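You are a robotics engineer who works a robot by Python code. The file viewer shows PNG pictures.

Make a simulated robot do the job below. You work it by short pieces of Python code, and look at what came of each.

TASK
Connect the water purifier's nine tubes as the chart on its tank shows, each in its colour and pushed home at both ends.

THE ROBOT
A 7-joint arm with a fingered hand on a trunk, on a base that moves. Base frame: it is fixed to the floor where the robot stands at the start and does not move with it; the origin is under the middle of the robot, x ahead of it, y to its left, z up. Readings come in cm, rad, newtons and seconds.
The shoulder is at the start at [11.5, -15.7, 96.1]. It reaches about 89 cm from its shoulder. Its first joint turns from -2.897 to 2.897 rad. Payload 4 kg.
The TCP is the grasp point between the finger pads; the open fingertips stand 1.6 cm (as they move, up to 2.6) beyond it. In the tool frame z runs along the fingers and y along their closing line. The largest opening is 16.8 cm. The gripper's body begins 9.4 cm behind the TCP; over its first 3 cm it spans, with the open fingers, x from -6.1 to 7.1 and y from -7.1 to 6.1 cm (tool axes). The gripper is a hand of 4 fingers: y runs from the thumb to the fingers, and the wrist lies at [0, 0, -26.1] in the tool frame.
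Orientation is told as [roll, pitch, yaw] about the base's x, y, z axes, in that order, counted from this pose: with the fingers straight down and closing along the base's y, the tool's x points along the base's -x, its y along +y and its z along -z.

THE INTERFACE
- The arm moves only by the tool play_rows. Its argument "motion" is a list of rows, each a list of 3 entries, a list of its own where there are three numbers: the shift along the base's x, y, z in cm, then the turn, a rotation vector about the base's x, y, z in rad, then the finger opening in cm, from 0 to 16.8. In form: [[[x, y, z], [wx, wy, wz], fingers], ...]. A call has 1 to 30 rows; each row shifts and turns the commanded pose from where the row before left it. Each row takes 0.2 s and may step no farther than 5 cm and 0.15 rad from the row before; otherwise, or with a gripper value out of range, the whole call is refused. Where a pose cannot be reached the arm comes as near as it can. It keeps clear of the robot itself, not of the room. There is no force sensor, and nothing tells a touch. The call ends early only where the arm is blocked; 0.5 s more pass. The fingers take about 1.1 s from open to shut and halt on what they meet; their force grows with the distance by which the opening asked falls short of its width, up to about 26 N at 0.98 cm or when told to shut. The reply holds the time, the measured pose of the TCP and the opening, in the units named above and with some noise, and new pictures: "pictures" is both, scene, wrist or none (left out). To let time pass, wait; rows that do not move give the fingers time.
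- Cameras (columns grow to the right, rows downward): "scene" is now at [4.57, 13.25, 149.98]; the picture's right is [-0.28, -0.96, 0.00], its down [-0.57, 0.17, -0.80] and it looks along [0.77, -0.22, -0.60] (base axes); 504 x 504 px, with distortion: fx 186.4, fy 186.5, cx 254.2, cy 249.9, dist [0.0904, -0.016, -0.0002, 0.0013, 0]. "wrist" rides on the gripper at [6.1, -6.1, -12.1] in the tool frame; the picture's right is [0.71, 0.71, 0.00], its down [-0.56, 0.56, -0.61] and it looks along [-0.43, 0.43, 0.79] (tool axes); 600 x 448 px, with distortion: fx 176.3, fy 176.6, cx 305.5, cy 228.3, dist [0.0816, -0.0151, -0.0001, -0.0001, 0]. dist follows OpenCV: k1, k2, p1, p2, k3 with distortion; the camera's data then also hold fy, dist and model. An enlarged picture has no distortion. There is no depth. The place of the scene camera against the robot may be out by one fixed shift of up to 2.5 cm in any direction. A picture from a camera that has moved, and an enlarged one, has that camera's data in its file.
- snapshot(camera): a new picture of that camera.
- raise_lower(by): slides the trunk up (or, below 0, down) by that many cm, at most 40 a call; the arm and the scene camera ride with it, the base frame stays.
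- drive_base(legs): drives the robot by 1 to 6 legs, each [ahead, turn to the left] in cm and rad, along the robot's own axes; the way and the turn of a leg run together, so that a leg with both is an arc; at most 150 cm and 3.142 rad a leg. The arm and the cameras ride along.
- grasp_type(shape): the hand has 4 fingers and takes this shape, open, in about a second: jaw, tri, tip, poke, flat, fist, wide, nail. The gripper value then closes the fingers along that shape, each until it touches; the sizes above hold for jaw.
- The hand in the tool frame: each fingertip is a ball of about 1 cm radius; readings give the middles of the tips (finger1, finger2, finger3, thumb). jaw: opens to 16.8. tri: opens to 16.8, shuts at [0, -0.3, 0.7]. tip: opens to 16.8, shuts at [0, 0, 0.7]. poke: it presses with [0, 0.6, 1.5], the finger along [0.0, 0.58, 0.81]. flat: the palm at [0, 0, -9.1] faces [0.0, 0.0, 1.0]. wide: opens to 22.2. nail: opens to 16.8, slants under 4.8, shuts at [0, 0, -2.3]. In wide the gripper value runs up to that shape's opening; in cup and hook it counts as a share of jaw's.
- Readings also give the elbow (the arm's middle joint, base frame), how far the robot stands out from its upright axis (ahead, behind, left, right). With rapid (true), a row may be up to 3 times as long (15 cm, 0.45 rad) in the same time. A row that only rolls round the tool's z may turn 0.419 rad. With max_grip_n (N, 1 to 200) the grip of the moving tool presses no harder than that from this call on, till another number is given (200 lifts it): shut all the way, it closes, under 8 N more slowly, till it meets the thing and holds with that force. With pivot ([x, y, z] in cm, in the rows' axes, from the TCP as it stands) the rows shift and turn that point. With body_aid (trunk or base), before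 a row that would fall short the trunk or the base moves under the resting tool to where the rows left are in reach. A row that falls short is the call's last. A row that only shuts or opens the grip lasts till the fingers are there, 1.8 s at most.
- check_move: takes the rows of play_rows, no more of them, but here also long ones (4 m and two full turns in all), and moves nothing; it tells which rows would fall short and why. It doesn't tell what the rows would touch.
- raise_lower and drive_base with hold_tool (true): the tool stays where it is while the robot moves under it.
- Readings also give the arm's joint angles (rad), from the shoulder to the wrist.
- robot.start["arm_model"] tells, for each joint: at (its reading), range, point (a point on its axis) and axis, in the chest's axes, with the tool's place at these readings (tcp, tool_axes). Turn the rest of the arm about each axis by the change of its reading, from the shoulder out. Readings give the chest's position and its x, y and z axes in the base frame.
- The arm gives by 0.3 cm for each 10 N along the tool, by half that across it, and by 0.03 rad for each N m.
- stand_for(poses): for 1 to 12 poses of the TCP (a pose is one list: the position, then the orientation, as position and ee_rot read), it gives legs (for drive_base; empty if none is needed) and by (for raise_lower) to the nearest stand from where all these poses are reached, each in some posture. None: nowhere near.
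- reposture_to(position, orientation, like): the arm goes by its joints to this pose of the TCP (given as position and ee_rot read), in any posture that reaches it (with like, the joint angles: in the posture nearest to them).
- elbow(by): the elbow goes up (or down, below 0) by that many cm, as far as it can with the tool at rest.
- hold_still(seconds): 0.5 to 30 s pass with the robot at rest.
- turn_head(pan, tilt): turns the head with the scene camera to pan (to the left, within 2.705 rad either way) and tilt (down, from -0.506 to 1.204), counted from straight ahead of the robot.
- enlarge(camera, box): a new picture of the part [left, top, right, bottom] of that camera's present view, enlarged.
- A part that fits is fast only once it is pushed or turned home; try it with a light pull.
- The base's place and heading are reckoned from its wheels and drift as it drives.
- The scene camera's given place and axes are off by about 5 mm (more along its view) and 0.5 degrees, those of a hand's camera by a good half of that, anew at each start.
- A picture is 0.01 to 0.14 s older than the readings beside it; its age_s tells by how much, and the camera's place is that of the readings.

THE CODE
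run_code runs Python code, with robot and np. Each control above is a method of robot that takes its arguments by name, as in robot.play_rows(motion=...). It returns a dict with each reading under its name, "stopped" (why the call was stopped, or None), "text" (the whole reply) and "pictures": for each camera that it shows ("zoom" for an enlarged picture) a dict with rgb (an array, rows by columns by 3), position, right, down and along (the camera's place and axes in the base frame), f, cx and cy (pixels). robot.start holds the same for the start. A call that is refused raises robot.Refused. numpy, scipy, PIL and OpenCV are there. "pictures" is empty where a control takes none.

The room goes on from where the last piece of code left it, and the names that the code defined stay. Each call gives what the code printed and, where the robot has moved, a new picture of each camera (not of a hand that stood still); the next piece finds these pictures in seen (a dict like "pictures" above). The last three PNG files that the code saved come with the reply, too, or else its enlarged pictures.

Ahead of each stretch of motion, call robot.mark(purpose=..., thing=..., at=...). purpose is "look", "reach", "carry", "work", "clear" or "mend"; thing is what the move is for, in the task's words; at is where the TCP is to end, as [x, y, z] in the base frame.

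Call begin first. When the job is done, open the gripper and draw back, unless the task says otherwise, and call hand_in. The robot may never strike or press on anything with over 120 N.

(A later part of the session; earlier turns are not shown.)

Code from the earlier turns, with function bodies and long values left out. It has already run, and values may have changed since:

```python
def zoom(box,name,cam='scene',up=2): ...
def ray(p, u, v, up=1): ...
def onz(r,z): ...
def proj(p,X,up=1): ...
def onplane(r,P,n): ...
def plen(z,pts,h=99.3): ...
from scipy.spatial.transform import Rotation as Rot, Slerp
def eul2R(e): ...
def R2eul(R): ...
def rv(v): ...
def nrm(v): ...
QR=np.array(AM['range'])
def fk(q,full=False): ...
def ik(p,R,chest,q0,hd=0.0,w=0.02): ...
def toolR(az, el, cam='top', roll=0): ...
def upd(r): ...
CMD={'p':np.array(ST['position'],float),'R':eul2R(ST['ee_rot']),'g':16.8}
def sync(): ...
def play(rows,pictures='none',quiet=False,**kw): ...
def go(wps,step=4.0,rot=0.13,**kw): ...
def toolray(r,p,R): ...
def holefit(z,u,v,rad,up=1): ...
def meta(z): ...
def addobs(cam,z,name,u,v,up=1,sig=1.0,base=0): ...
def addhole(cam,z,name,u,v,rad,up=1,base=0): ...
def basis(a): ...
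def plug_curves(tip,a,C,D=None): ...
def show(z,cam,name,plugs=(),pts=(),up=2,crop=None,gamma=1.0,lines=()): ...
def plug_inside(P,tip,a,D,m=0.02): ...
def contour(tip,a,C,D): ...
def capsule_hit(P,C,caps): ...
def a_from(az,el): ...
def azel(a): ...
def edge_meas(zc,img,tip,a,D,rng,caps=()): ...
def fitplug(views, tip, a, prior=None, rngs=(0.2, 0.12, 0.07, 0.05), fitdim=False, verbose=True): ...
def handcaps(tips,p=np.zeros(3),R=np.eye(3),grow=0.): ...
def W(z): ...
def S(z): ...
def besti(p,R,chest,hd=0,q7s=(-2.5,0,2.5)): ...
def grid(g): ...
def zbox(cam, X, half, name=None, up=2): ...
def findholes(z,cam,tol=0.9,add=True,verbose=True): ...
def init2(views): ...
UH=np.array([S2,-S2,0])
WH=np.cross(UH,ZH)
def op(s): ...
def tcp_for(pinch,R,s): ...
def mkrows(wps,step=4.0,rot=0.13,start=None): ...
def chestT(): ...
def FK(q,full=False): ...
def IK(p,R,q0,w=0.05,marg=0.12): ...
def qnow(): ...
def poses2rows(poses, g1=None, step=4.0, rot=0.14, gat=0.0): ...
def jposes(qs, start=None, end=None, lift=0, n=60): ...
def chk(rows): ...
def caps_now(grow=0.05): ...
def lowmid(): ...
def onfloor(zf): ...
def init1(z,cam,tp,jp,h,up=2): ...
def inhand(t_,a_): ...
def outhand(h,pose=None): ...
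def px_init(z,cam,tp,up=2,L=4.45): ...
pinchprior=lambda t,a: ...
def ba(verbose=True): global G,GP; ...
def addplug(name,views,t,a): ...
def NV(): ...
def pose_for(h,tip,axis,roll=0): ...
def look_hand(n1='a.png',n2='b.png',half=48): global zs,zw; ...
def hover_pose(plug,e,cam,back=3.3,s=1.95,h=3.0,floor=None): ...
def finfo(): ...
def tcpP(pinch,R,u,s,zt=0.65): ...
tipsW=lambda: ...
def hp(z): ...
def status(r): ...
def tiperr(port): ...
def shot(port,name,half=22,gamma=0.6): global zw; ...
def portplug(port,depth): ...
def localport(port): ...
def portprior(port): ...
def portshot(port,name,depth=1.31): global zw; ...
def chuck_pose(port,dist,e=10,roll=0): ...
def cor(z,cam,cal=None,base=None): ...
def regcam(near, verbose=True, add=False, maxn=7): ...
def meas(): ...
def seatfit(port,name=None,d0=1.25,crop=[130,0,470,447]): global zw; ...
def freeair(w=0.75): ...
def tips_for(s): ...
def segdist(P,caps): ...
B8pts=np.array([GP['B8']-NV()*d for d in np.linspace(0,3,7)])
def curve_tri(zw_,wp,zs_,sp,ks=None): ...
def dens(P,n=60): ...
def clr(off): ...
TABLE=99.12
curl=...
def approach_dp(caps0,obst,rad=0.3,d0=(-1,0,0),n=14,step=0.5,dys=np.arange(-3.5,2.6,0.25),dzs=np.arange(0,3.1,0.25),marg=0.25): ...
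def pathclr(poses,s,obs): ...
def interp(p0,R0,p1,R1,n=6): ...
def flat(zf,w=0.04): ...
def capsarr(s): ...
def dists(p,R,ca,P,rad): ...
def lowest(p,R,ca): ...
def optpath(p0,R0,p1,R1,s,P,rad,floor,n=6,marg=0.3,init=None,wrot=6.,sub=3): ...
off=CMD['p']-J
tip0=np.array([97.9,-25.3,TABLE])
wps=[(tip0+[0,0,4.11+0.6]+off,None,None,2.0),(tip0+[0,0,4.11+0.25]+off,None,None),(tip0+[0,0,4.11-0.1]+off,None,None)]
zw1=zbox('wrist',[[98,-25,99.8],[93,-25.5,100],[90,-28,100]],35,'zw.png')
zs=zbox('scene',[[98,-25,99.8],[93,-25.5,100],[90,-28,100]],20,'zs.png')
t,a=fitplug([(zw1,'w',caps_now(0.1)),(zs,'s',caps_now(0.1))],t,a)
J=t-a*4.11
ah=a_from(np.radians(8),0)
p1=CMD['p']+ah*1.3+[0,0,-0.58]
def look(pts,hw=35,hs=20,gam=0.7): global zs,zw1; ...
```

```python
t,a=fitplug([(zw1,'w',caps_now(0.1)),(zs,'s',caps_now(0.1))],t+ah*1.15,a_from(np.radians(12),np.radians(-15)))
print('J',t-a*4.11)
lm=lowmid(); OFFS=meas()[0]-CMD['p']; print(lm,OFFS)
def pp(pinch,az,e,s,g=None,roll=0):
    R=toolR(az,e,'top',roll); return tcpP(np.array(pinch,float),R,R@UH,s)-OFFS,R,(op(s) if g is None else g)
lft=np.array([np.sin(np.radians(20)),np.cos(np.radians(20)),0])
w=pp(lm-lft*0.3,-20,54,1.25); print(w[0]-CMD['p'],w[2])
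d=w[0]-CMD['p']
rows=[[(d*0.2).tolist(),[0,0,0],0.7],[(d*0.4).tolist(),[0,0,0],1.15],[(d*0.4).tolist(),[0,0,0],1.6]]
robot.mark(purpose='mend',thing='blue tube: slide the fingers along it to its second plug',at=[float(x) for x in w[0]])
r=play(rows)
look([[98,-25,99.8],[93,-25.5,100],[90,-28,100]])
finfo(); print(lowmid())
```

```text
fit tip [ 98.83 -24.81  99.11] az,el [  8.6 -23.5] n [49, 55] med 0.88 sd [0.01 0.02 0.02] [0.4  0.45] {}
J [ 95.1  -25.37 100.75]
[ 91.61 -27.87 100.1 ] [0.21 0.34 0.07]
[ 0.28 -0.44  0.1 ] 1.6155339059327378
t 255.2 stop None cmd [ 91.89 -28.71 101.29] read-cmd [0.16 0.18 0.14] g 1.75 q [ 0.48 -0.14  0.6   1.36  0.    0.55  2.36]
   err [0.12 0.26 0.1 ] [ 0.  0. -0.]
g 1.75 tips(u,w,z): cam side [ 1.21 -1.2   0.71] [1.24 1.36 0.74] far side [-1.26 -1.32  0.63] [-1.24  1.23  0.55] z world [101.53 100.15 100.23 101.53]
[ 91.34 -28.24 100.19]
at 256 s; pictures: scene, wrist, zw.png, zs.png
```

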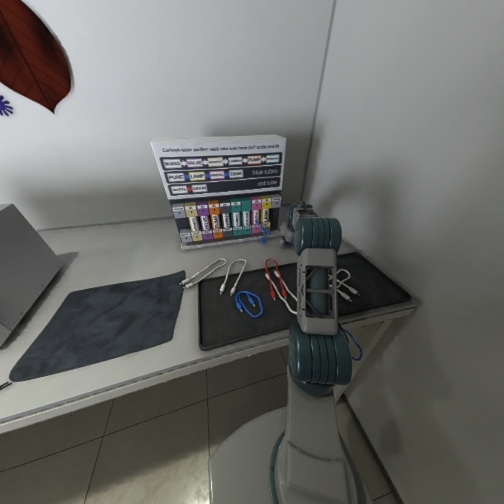

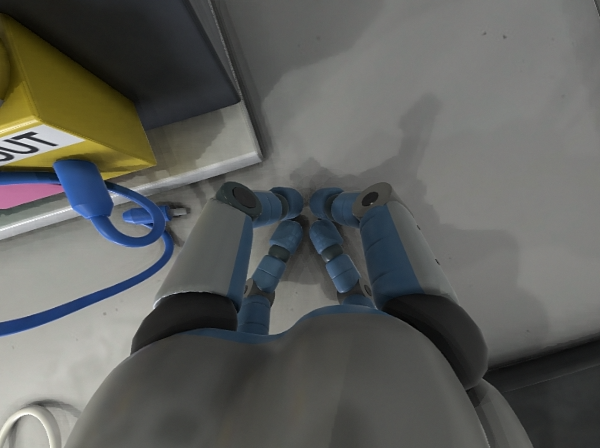

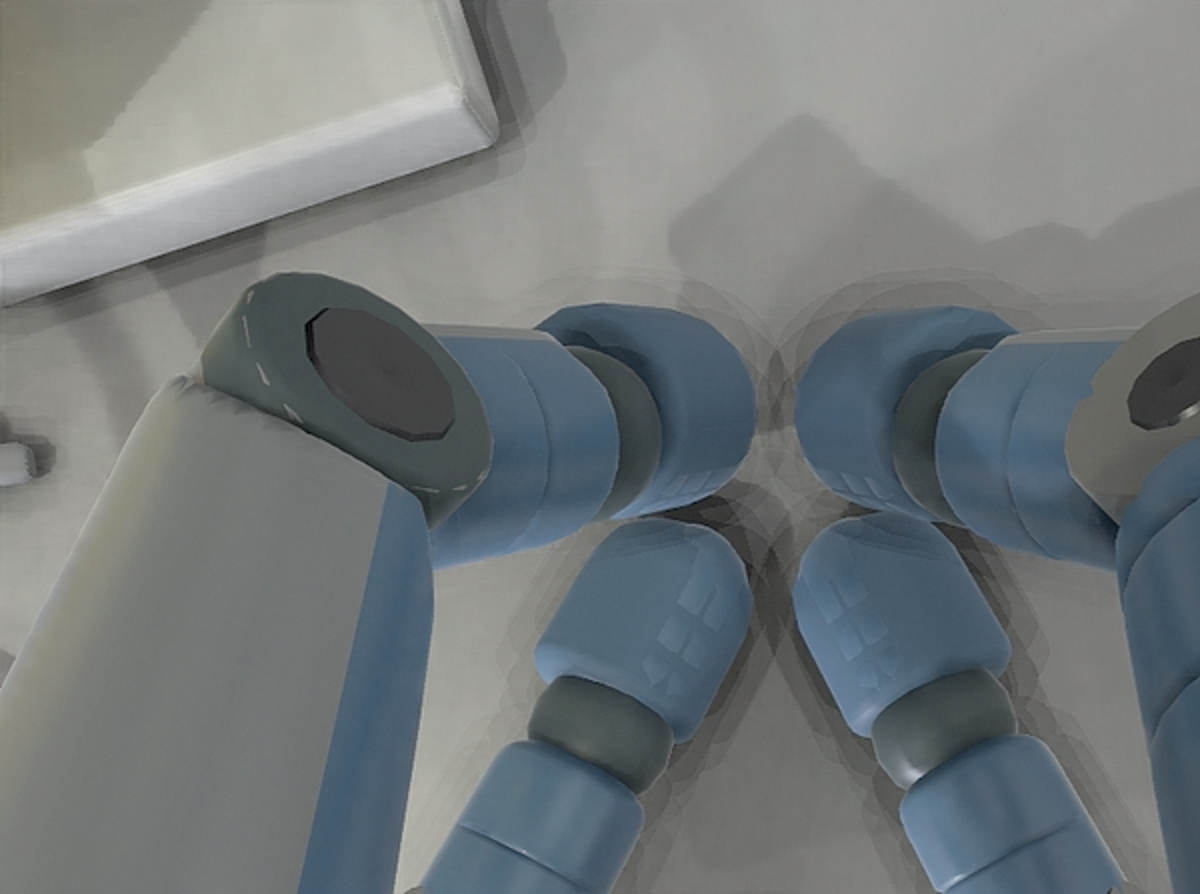

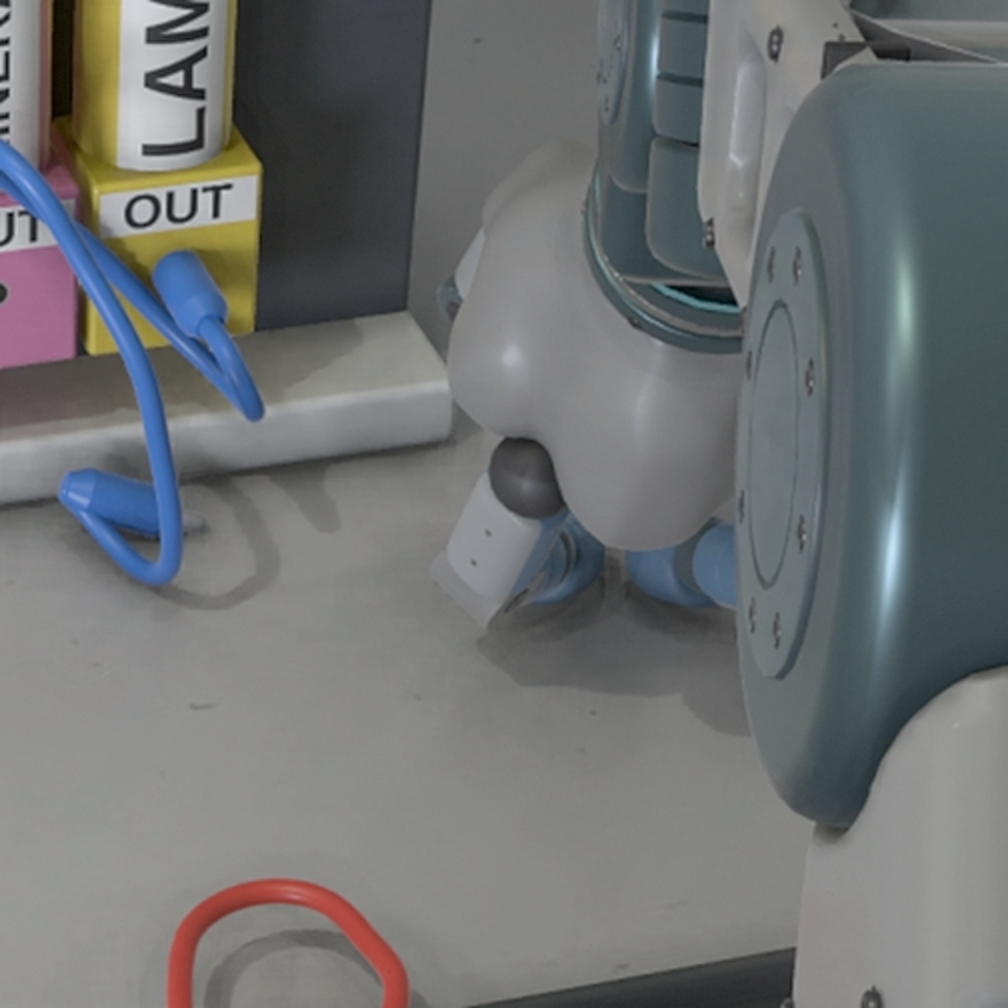

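```python
zw1=zoom([0,60,330,400],'zw.png',cam='wrist')
zs=zbox('scene',[[98,-20,99.8],[90,-5,112],[88,-18,100]],10,'zs.png')
show(zw1,'w','zw.png',gamma=0.7); show(zs,'s','zs.png',gamma=0.7)
print(zw1['rgb'].shape, zs['rgb'].shape)
```

```text
(447, 600, 3) (504, 504, 3)
at 256 s; pictures: zw.png, zs.png
```

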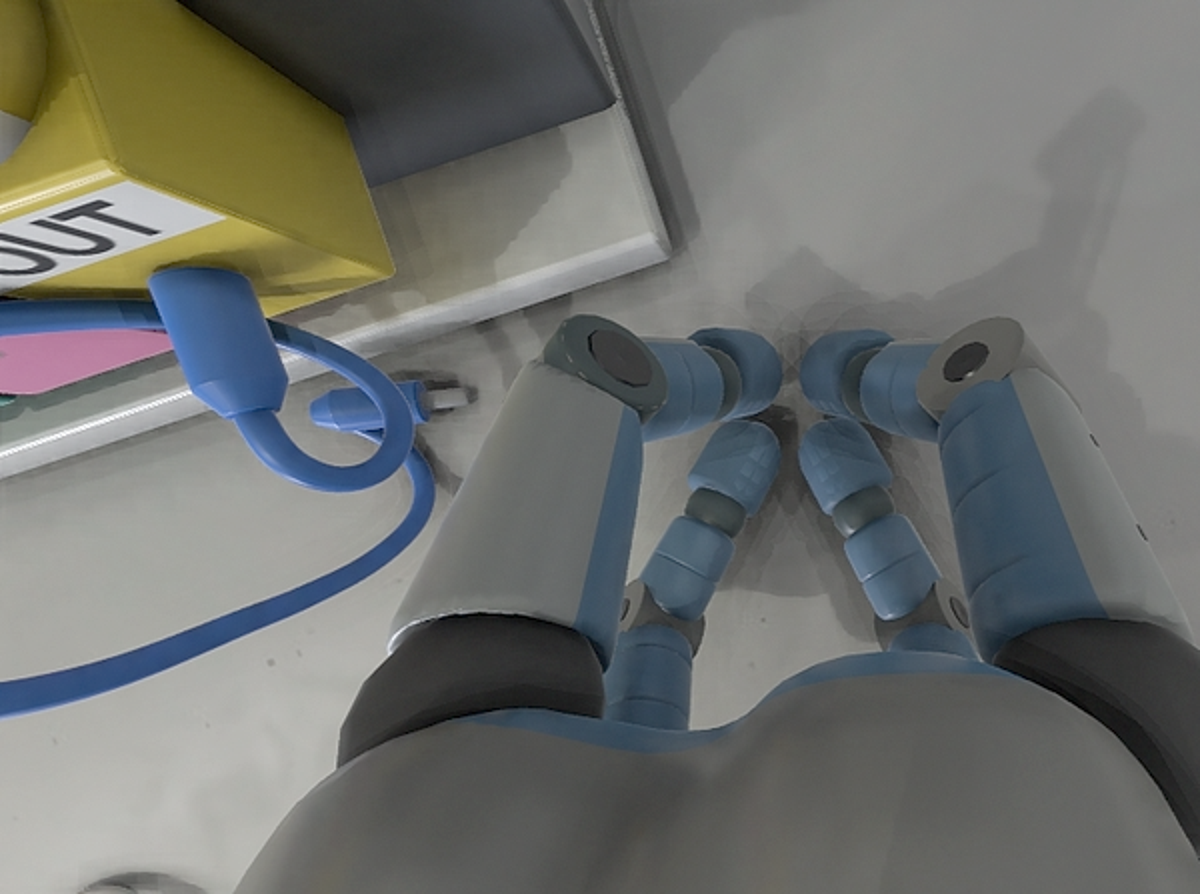

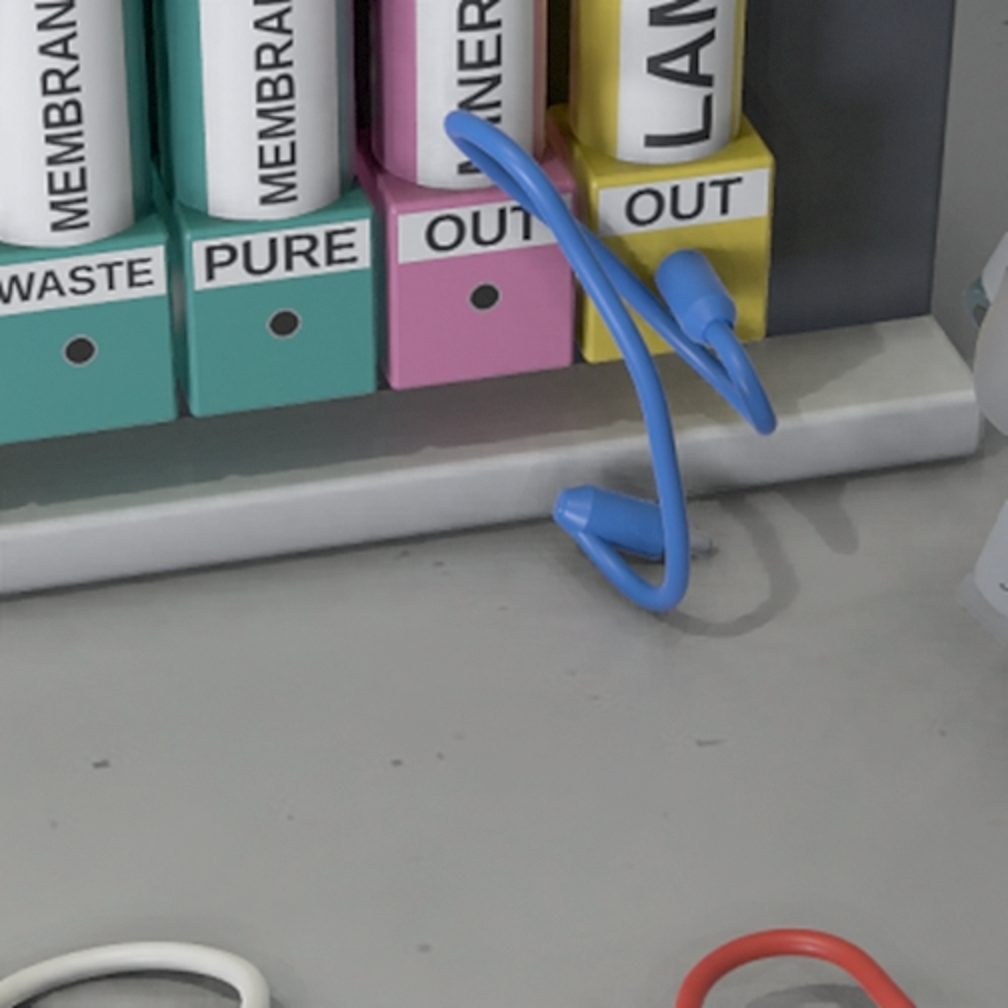

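```python
sp=[(457,122),(490,132),(530,175),(570,238),(610,300),(645,375),(663,445),(674,520),(676,575),(660,601),(635,590),(605,560),(578,530),(562,512)]
wp=[(0,700),(100,673),(200,640),(300,597),(370,563),(412,525),(424,490),(410,455),(380,435),(315,412)]
curve_tri(zw1,wp,zs,sp)
t,a=init2([(zw1,'w',(470,397),(315,412)),(zs,'s',(712,548),(562,512))])
print(azel(a)*57.3 if isinstance(azel(a),np.ndarray) else np.degrees(azel(a)))
```

```text
(0, 700) [(63, [92.21, -14.83, 108.35])]
(100, 673) [(71, [92.08, -15.15, 107.44])]
(200, 640) [(81, [92.03, -15.47, 106.21]), (149, [92.0, -13.1, 104.32])]
(300, 597) [(94, [92.18, -15.82, 104.4]), (137, [92.2, -14.13, 102.8])]
(370, 563) [(106, [92.43, -16.16, 102.67]), (127, [92.48, -15.07, 101.47])]
(412, 525) [(114, [93.13, -16.41, 101.08]), (122, [93.19, -15.88, 100.45])]
(424, 490) [(112, [94.08, -16.82, 100.67]), (123, [94.21, -16.14, 99.77])]
(410, 455) [(103, [95.18, -17.13, 101.11]), (129, [95.51, -15.95, 99.52])]
(380, 435) [(94, [95.83, -17.16, 101.92]), (137, [96.37, -15.56, 99.87])]
(315, 412) [(79, [96.53, -17.04, 103.51])]
init (array([ 96.61, -18.59,  99.36]), [0.1, 0.1]) (array([ 97.36, -14.79, 100.78]), [0.18, 0.18]) 4.12
[-101.19  -20.21]
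at 256 s; pictures: none, as the robot has not moved
```

```python
strand=np.array([[97.36,-14.79,100.78],[96.4,-15.56,99.9],[95.5,-15.95,99.5],[94.2,-16.14,99.8],[93.13,-16.41,101.08],[92.43,-16.16,102.67],[92.18,-15.82,104.4],[92.03,-15.47,106.21],[92.08,-15.15,107.44],[92.21,-14.83,108.35]])
def onx(r_,x): return r_[0]+r_[1]*(x-r_[0][0])/r_[1][0]
arch=np.array([onx(ray(S(zs),*p_,2),x) for p_,x in [((530,175),92.7),((490,132),93.6),((457,122),95.0),((480,162),96.7),((540,210),97.7),((600,260),98.2)]]); print(arch)
PT=dens(np.r_[strand,arch,curl[::-1]],120)
q=qnow(); print(QR.T)
for zr in (106.2,107.4):
  C=np.array([np.interp(zr,strand[3:,2],strand[3:,k]) for k in range(3)])
  for az in (-30,-15,0):
    for e in (50,57):
        R=toolR(az,e,'left'); p=C-R[:,2]*0.7
        far=np.linalg.norm(PT-C,axis=1)>1.5
        print(zr,az,e,'clear closed',dists(p,R,capsarr(1.13),PT[far],0.3).min().round(2),'open',dists(p,R,capsarr(2.1),PT,0.3).min().round(2),IK(p,R,q+[0,0,0,0,0,0,-1.8]))
for C,az,e in [((86,12,108),70,43),((86,12,108),85,43),((84,14,106),90,45)]:
    R=toolR(az,e,'right'); print(C,az,e,IK(np.array(C)-R[:,2]*.7,R,q+[0,0,0,0,0,0,-0.8]))
```

```text
[[ 92.7  -12.46 112.86]
 [ 93.6  -11.81 113.56]
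 [ 95.   -11.47 113.16]
 [ 96.7  -12.54 111.11]
 [ 97.7  -14.34 109.03]
 [ 98.2  -16.05 107.12]]
[[-2.86 -2.36 -1.47  0.03 -1.47 -2.01 -3.  ]
 [ 2.86  2.36  2.06  2.57  1.47  2.01  3.  ]]
106.2 -30 50 clear closed -1.16 open -1.18 (array([ 0.23, -0.22,  0.4 ,  1.53,  0.38,  0.54,  0.99]), 0.0)
106.2 -30 57 clear closed -1.26 open -1.19 (array([ 0.23, -0.2 ,  0.48,  1.34,  0.36,  0.77,  0.95]), 0.0)
106.2 -15 50 clear closed -0.86 open -0.85 (array([ 0.35, -0.23,  0.35,  1.6 ,  0.11,  0.5 ,  0.85]), 0.0)
106.2 -15 57 clear closed -1.11 open -1.1 (array([ 0.34, -0.21,  0.43,  1.41,  0.09,  0.73,  0.83]), 0.0)
106.2 0 50 clear closed -0.34 open -0.26 (array([ 0.46, -0.23,  0.38,  1.56, -0.17,  0.51,  0.69]), 0.0)
106.2 0 57 clear closed -0.74 open -0.66 (array([ 0.43, -0.21,  0.46,  1.37, -0.17,  0.74,  0.71]), 0.0)
107.4 -30 50 clear closed -1.26 open -1.02 (array([ 0.22, -0.22,  0.39,  1.5 ,  0.39,  0.58,  0.98]), 0.0)
107.4 -30 57 clear closed -1.04 open -0.84 (array([ 0.22, -0.19,  0.48,  1.3 ,  0.38,  0.8 ,  0.93]), 0.0)
107.4 -15 50 clear closed -0.73 open -0.67 (array([ 0.34, -0.23,  0.34,  1.57,  0.11,  0.53,  0.84]), 0.0)
107.4 -15 57 clear closed -1.24 open -1.02 (array([ 0.33, -0.21,  0.43,  1.38,  0.1 ,  0.76,  0.83]), 0.0)
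107.4 0 50 clear closed -0.55 open -0.23 (array([ 0.46, -0.23,  0.36,  1.54, -0.17,  0.55,  0.7 ]), 0.0)
107.4 0 57 clear closed -0.54 open -0.41 (array([ 0.43, -0.21,  0.45,  1.34, -0.17,  0.78,  0.72]), 0.0)
(86, 12, 108) 70 43 (array([-0.14,  0.53,  0.44,  1.7 , -1.06,  0.47,  2.98]), 5.66)
(86, 12, 108) 85 43 (array([ 0.02,  0.32,  0.55,  1.5 , -1.16,  0.59,  2.98]), 6.32)
(84, 14, 106) 90 45 (array([-0.01,  0.3 ,  0.58,  1.48, -1.16,  0.66,  2.98]), 5.31)
at 256 s; pictures: none, as the robot has not moved
```

```python
def hR(az,e,roll=0):
    R=toolR(az,e,'top'); return R@rv(np.array([0,0,np.radians(roll)]))
print(np.abs(hR(0,50,-90)-toolR(0,50,'left')).max())
for C,az,e,ro in [((86,12,108),100,45,90),((86,12,108),90,45,65),((80,10,108),115,45,90),((76,8,108),125,50,90)]:
    R=hR(az,e,ro); print(C,az,e,IK(np.array(C)-R[:,2]*.7,R,q+[0,0,0,0,0,0,-0.8]))
for zr in (105.2,106.2,107.4):
  C=np.array([np.interp(zr,strand[3:,2],strand[3:,k]) for k in range(3)]); best=[]
  for az in (-15,0,15):
    for e in (45,52,58):
      for ro in (-100,-110,-120,-130):
        R=hR(az,e,ro); p=C-R[:,2]*0.7; far=np.linalg.norm(PT-C,axis=1)>1.5
        best.append((dists(p,R,capsarr(1.13),PT[far],0.3).min().round(2),dists(p,R,capsarr(2.0),PT,0.3).min().round(2),az,e,ro))
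  print(zr,sorted(best,key=lambda b:-b[0]-b[1])[:4])
R1=hR(0,52,-118); p1=np.array([87.3,-15.9,107.0])-R1[:,2]*0.7
print(IK(p1,R1,q+[0,0,0,0,0,0,-2]))
Rm=Rot.from_rotvec(Rot.from_matrix(R1@CMD['R'].T).as_rotvec()*0.35).as_matrix()@CMD['R']
wps=[(np.array([88.0,-25.5,105.5]),Rm,3.0),(p1,R1,op(2.1))]
rows=mkrows(wps,4,0.145)
p,R=CMD['p'].copy(),CMD['R'].copy(); cl=[]
for a_,b_,g_ in rows:
    p=p+a_;R=rv(b_)@R; cl.append((dists(p,R,capsarr(2.1),np.r_[PT,B8pts],0.3).min().round(1),lowest(p,R,capsarr(2.1)).round(1)))
print(cl); chk(rows);
```

```text
1.1102230246251565e-16
(86, 12, 108) 100 45 (array([ 0.1 ,  0.17,  0.64,  1.3 , -1.24,  0.72,  2.98]), 7.66)
(86, 12, 108) 90 45 (array([ 0.19,  0.06,  0.77,  1.03, -1.38,  0.74,  2.98]), 3.85)
(80, 10, 108) 115 45 (array([ 0.19,  0.09,  0.65,  1.27, -1.45,  0.86,  2.98]), 7.51)
(76, 8, 108) 125 50 (array([ 0.32, -0.12,  0.58,  1.28, -1.45,  1.02,  2.98]), 7.07)
105.2 [(np.float64(0.28), np.float64(1.12), 15, 52, -110), (np.float64(0.35), np.float64(1.05), 15, 58, -110), (np.float64(0.23), np.float64(1.11), 0, 58, -130), (np.float64(0.35), np.float64(0.97), 0, 58, -120)]
106.2 [(np.float64(0.28), np.float64(1.2), -15, 58, -120), (np.float64(0.19), np.float64(1.13), 0, 58, -120), (np.float64(0.17), np.float64(1.12), -15, 58, -130), (np.float64(0.18), np.float64(1.11), 15, 58, -110)]
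107.4 [(np.float64(0.27), np.float64(1.1), -15, 58, -130), (np.float64(0.16), np.float64(1.05), 0, 58, -120), (np.float64(0.15), np.float64(1.05), -15, 58, -120), (np.float64(0.13), np.float64(1.02), -15, 52, -120)]
(array([ 0.52, -0.28,  0.23,  1.72, -0.17,  0.54,  0.19]), 0.0)
[(np.float64(3.7), np.float64(99.1)), (np.float64(3.4), np.float64(99.6)), (np.float64(3.7), np.float64(100.2)), (np.float64(4.0), np.float64(100.8)), (np.float64(4.2), np.float64(101.4)), (np.float64(4.7), np.float64(102.1)), (np.float64(4.6), np.float64(102.3)), (np.float64(4.7), np.float64(102.5)), (np.float64(4.1), np.float64(102.7)), (np.float64(3.7), np.float64(103.0)), (np.float64(3.5), np.float64(103.3)), (np.float64(2.7), np.float64(103.6)), (np.float64(2.1), np.float64(103.9)), (np.float64(1.7), np.float64(104.0)), (np.float64(1.9), np.float64(104.1)), (np.float64(2.5), np.float64(104.2)), (np.float64(1.9), np.float64(104.3))]
17 rows: every row is in reach
at 256 s; pictures: scene, wrist
```

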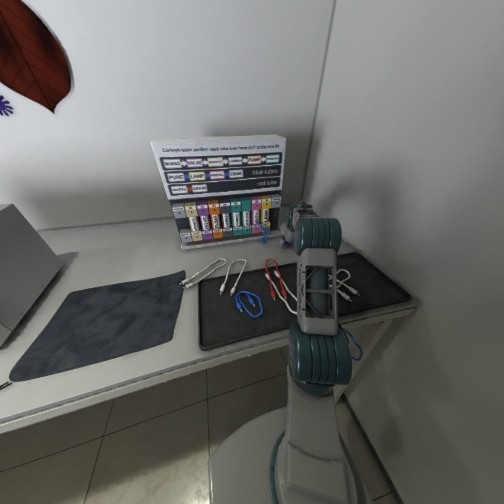

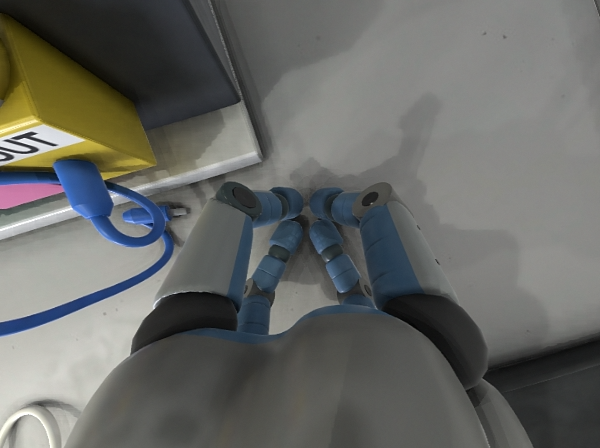

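```python
A0=np.array([96,-18.3,106.])
for az in (90,120,140,160,180):
    for e in (45,58):
        o=[]
        for ro in (90,60,0):
            C=A0+33*a_from(np.radians(az),0)+[0,0,0]; R=hR(az,e,ro); best=None
            for q7 in (0.5,2):
                qq,er=IK(C-R[:,2]*.7,R,np.r_[q[:6],q7])
                if best is None or er<best[1]: best=(qq,er)
            o.append((ro,best[1],best[0][4:].round(1).tolist()))
        print(az,e,o)
```

```text
90 45 [(90, 9.48, [-1.0, 0.6, 3.0]), (60, 7.06, [-1.2, 0.7, 3.0]), (0, 7.01, [-1.3, 0.7, 2.0])]
90 58 [(90, 8.62, [-0.8, 0.9, 3.0]), (60, 7.1, [-1.1, 0.9, 3.0]), (0, 7.1, [-1.1, 0.9, 1.9])]
120 45 [(90, 7.33, [-1.4, 0.9, 3.0]), (60, 7.13, [-1.4, 0.9, 2.6]), (0, 7.13, [-1.4, 0.9, 1.5])]
120 58 [(90, 5.57, [-1.4, 1.1, 3.0]), (60, 5.28, [-1.4, 1.1, 2.6]), (0, 5.28, [-1.4, 1.1, 1.6])]
140 45 [(90, 4.53, [0.8, 2.0, 0.5]), (60, 8.4, [-1.4, 1.2, 2.1]), (0, 8.4, [-1.4, 1.2, 1.1])]
140 58 [(90, 5.29, [-1.4, 1.3, 2.7]), (60, 5.29, [-1.4, 1.3, 2.2]), (0, 5.29, [-1.4, 1.3, 1.1])]
160 45 [(90, 1.79, [0.2, 2.0, 0.7]), (60, 1.79, [0.2, 2.0, 0.2]), (0, 1.79, [0.2, 2.0, -0.9])]
160 58 [(90, 0.0, [0.3, 1.9, 0.6]), (60, 0.0, [0.3, 1.9, 0.1]), (0, 0.0, [0.3, 1.9, -0.9])]
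180 45 [(90, 2.48, [-0.5, 2.0, 1.0]), (60, 2.48, [-0.5, 2.0, 0.5]), (0, 2.48, [-0.5, 2.0, -0.6])]
180 58 [(90, 0.0, [-0.5, 1.9, 1.0]), (60, 0.0, [-0.5, 1.9, 0.5]), (0, 0.0, [-0.5, 1.9, -0.6])]
at 256 s; pictures: none, as the robot has not moved
```

```python
R1=hR(0,57,-120); p1=np.array([87.8,-16.6,106.4])-R1[:,2]*0.7
Rm=Rot.from_rotvec(Rot.from_matrix(R1@CMD['R'].T).as_rotvec()*0.35).as_matrix()@CMD['R']
wps=[(np.array([88.0,-25.5,105.5]),Rm,3.0),(p1,R1,op(2.1))]
rows=mkrows(wps,4,0.145)
p,R=CMD['p'].copy(),CMD['R'].copy(); cl=[]
for a_,b_,g_ in rows:
    p=p+a_;R=rv(b_)@R; cl.append(dists(p,R,capsarr(2.1),np.r_[PT,B8pts],0.3).min().round(1))
print(np.array(cl))
assert min(cl)>1.0
robot.mark(purpose='mend',thing='blue tube: ring the strand with the four fingertips',at=[float(x) for x in p1])
r=play(rows)
zw1=zbox('wrist',[[92,-16,102],[92,-12,113],[98,-15,106],[87.8,-16.6,106.4]],25); show(zw1,'w','zw.png',lines=[PT],gamma=0.7)
zs=zbox('scene',[[98,-20,99.8],[90,-5,112],[88,-18,100]],10); show(zs,'s','zs.png',gamma=0.7)
```

```text
[3.7 3.4 3.7 4.  4.3 4.8 4.7 4.7 3.9 3.4 3.1 2.7 2.  1.5 1.5 1.9 1.6]
t 259.7 stop None cmd [ 87.42 -16.6  106.99] read-cmd [0.09 0.29 0.28] g 3.9 q [ 0.62 -0.44  0.34  1.54 -0.14  0.69  0.19]
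   err [0.18 0.19 0.22] [-0. -0.  0.]
at 260 s; pictures: scene, wrist, zw.png, zs.png
```

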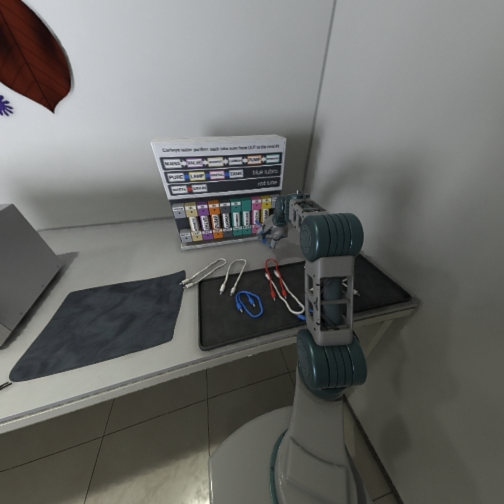

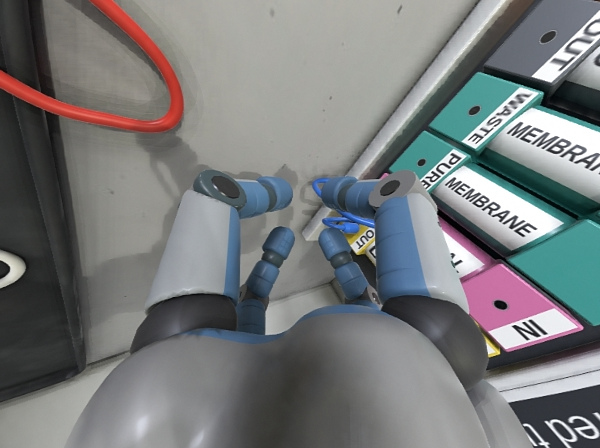

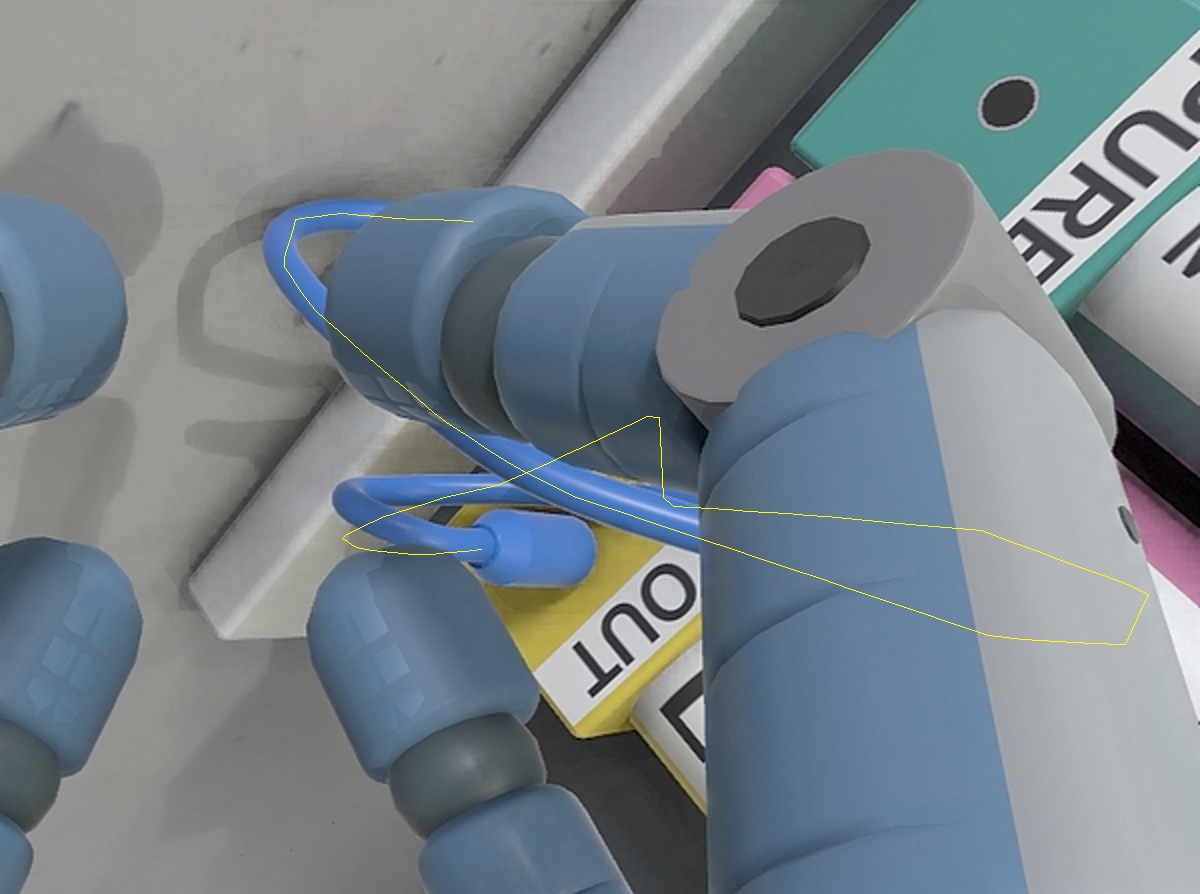

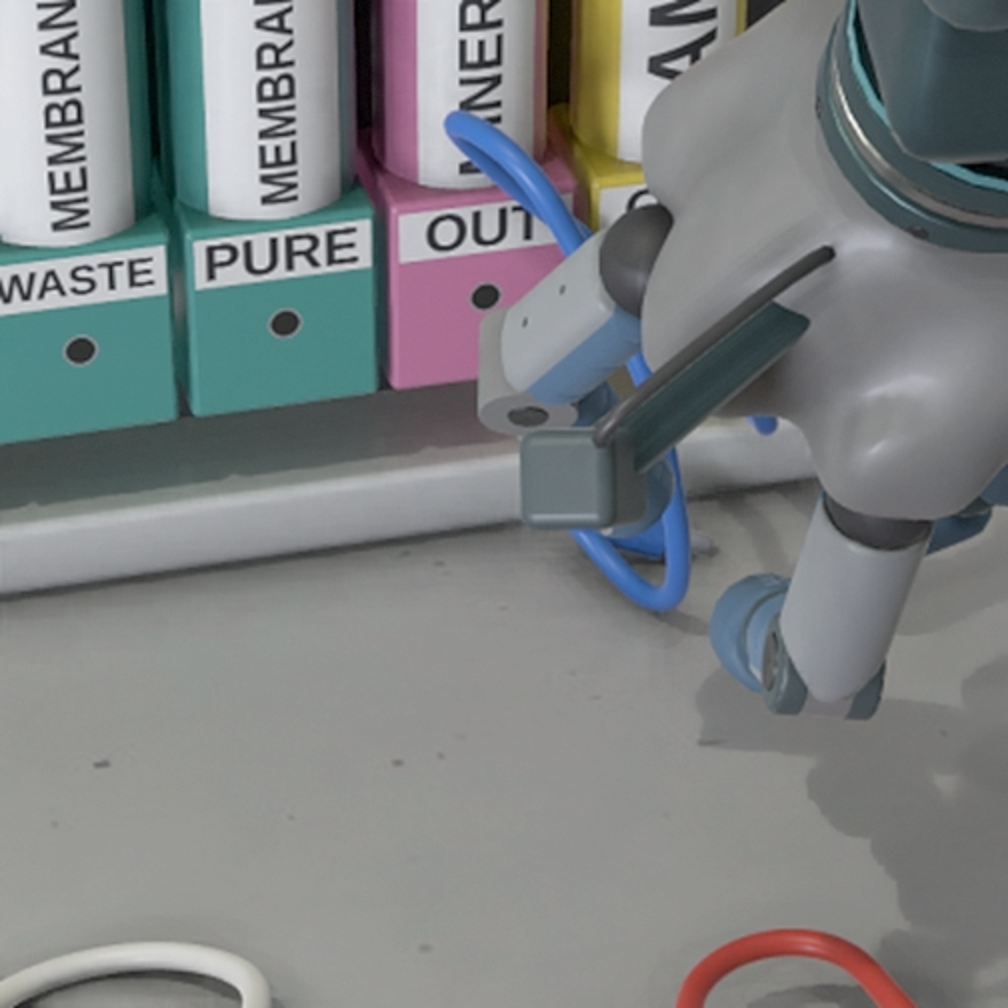

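```python
curve_tri(zw1,[(278,245),(315,305),(460,440),(525,472),(600,502),(690,531)],zs,sp)
OFFS=meas()[0]-CMD['p']; print(OFFS); finfo()
```

```text
(278, 245) [(117, [93.53, -16.42, 100.38])]
(315, 305) [(106, [93.0, -16.36, 102.27])]
(460, 440) [(79, [90.83, -14.94, 107.27]), (146, [72.06, -6.6, 117.81])]
(525, 472) [(69, [92.23, -15.11, 107.6]), (142, [72.51, -6.96, 117.18])]
(600, 502) [(59, [92.88, -14.85, 108.41]), (139, [72.85, -7.26, 116.69])]
(690, 531) [(48, [93.3, -14.35, 109.44]), (136, [73.08, -7.52, 116.28])]
[0.18 0.19 0.22]
g 3.9 tips(u,w,z): cam side [ 2.1  -2.2   0.72] [2.05 2.01 0.72] far side [-2.11 -2.15  0.6 ] [-2.02  1.99  0.69] z world [107.08 108.31 106.25 105.09]
at 260 s; pictures: none, as the robot has not moved
```

```python
R1=CMD['R']; u=R1@UH; C=np.array([92.05,-15.47,106.2])+0.15*u
p2=C-R1[:,2]*0.7-OFFS
Wd=R1@WH; Wd=Wd*np.sign(Wd[0]); Wh=nrm(Wd*[1,1,0]); print('window dir',Wd)
pm=p2-Wh*2.8
for pa,pb in [(CMD['p'],pm),(pm,p2)]:
    print([dists(pa+(pb-pa)*f+OFFS,R1,capsarr(2.1),np.r_[PT+0.15*u,B8pts],0.3).min().round(2).item() for f in np.linspace(0,1,7)])
robot.mark(purpose='mend',thing='blue tube: ring the strand with the four fingertips',at=[float(x) for x in p2])
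r=go([(pm,None,None,2.0),(p2,None,None,1.5)])
zw1=zbox('wrist',[C],60); show(zw1,'w','zw.png',lines=[PT],pts=[meas()[0]+meas()[1][:,2]*0.7],gamma=0.7)
zs=zbox('scene',[[98,-20,99.8],[90,-5,112],[88,-18,100]],10); show(zs,'s','zs.png',gamma=0.7)
```

```text
window dir [0.73 0.5  0.47]
[1.44, 1.34, 1.26, 1.22, 1.2, 0.92, 0.65]
[0.65, 0.52, 0.5, 0.6, 0.79, 1.05, 1.24]
t 260.7 stop None cmd [ 91.43 -15.53 106.52] read-cmd [0.03 0.24 0.12] g 3.95 q [ 0.56 -0.39  0.48  1.35 -0.13  0.74  0.2 ]
   err [0.22 0.24 0.01] [ 0. -0.  0.]
at 261 s; pictures: scene, wrist, zw.png, zs.png
```

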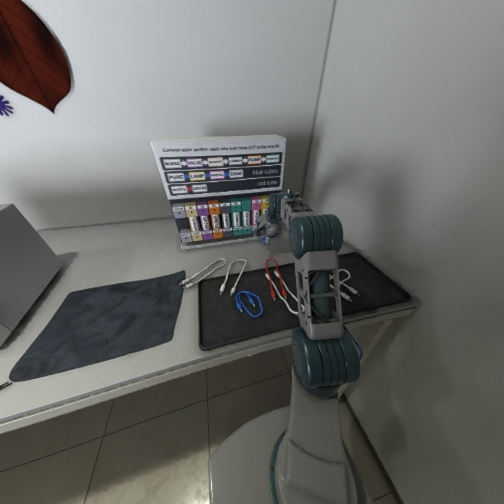

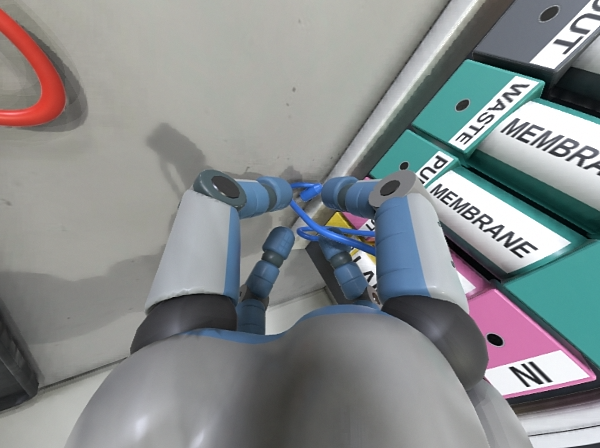

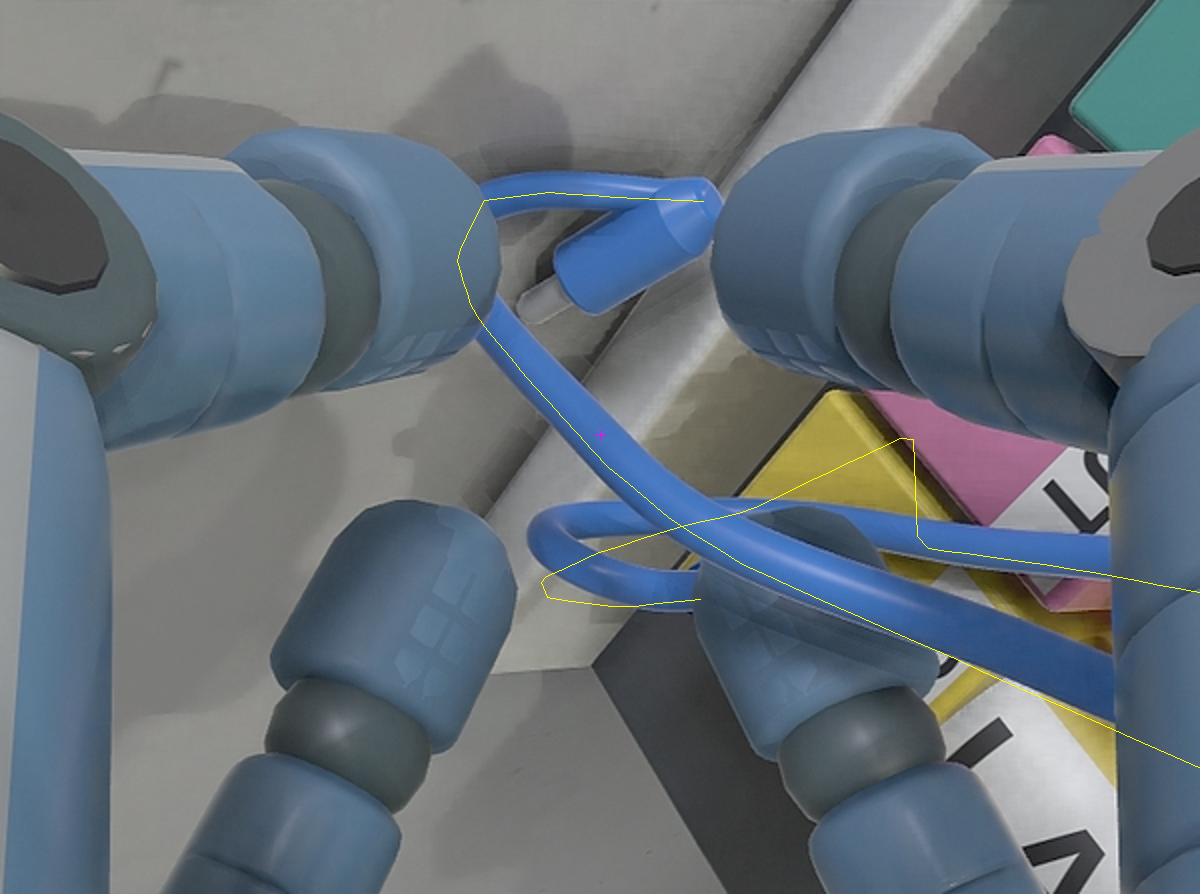

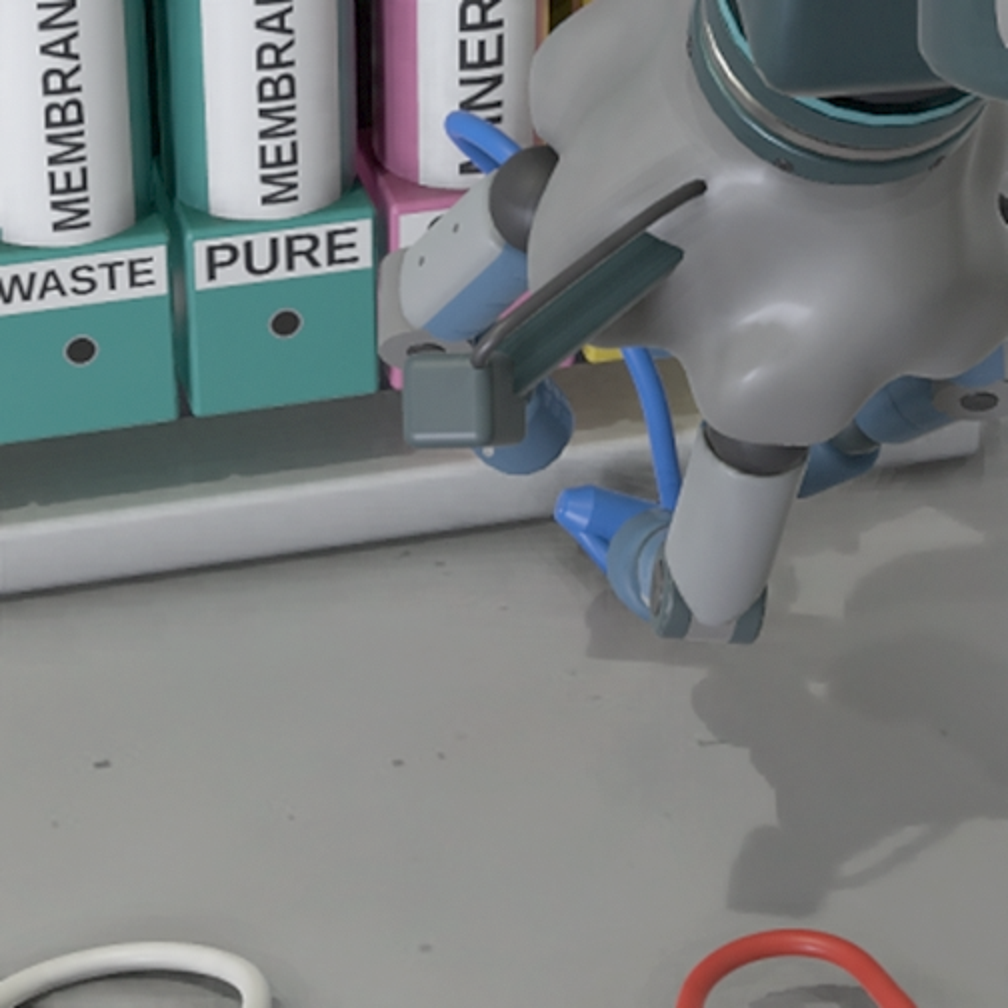

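```python
r=play([[[0,0,0],[0,0,0],2.6],[[0,0,0],[0,0,0],1.7],[[0,0,0],[0,0,0],1.25]])
finfo()
zw1=zbox('wrist',[C],60); show(zw1,'w','zw.png',pts=[meas()[0]+meas()[1][:,2]*0.7],gamma=0.7)
zs=zbox('scene',[[98,-20,99.8],[90,-5,112],[88,-18,100]],10); show(zs,'s','zs.png',gamma=0.7)
```

```text
t 262.6 stop None cmd [ 91.43 -15.53 106.52] read-cmd [0.02 0.22 0.09] g 1.37 q [ 0.56 -0.39  0.48  1.35 -0.13  0.74  0.2 ]
   err [ 0.21  0.22 -0.01] [ 0. -0.  0.]
g 1.37 tips(u,w,z): cam side [ 1.   -1.    0.52] [0.98 0.98 0.49] far side [-1.07 -1.1   0.7 ] [-0.94  1.    0.49] z world [106.27 106.73 105.88 105.37]
at 263 s; pictures: scene, wrist, zw.png, zs.png
```

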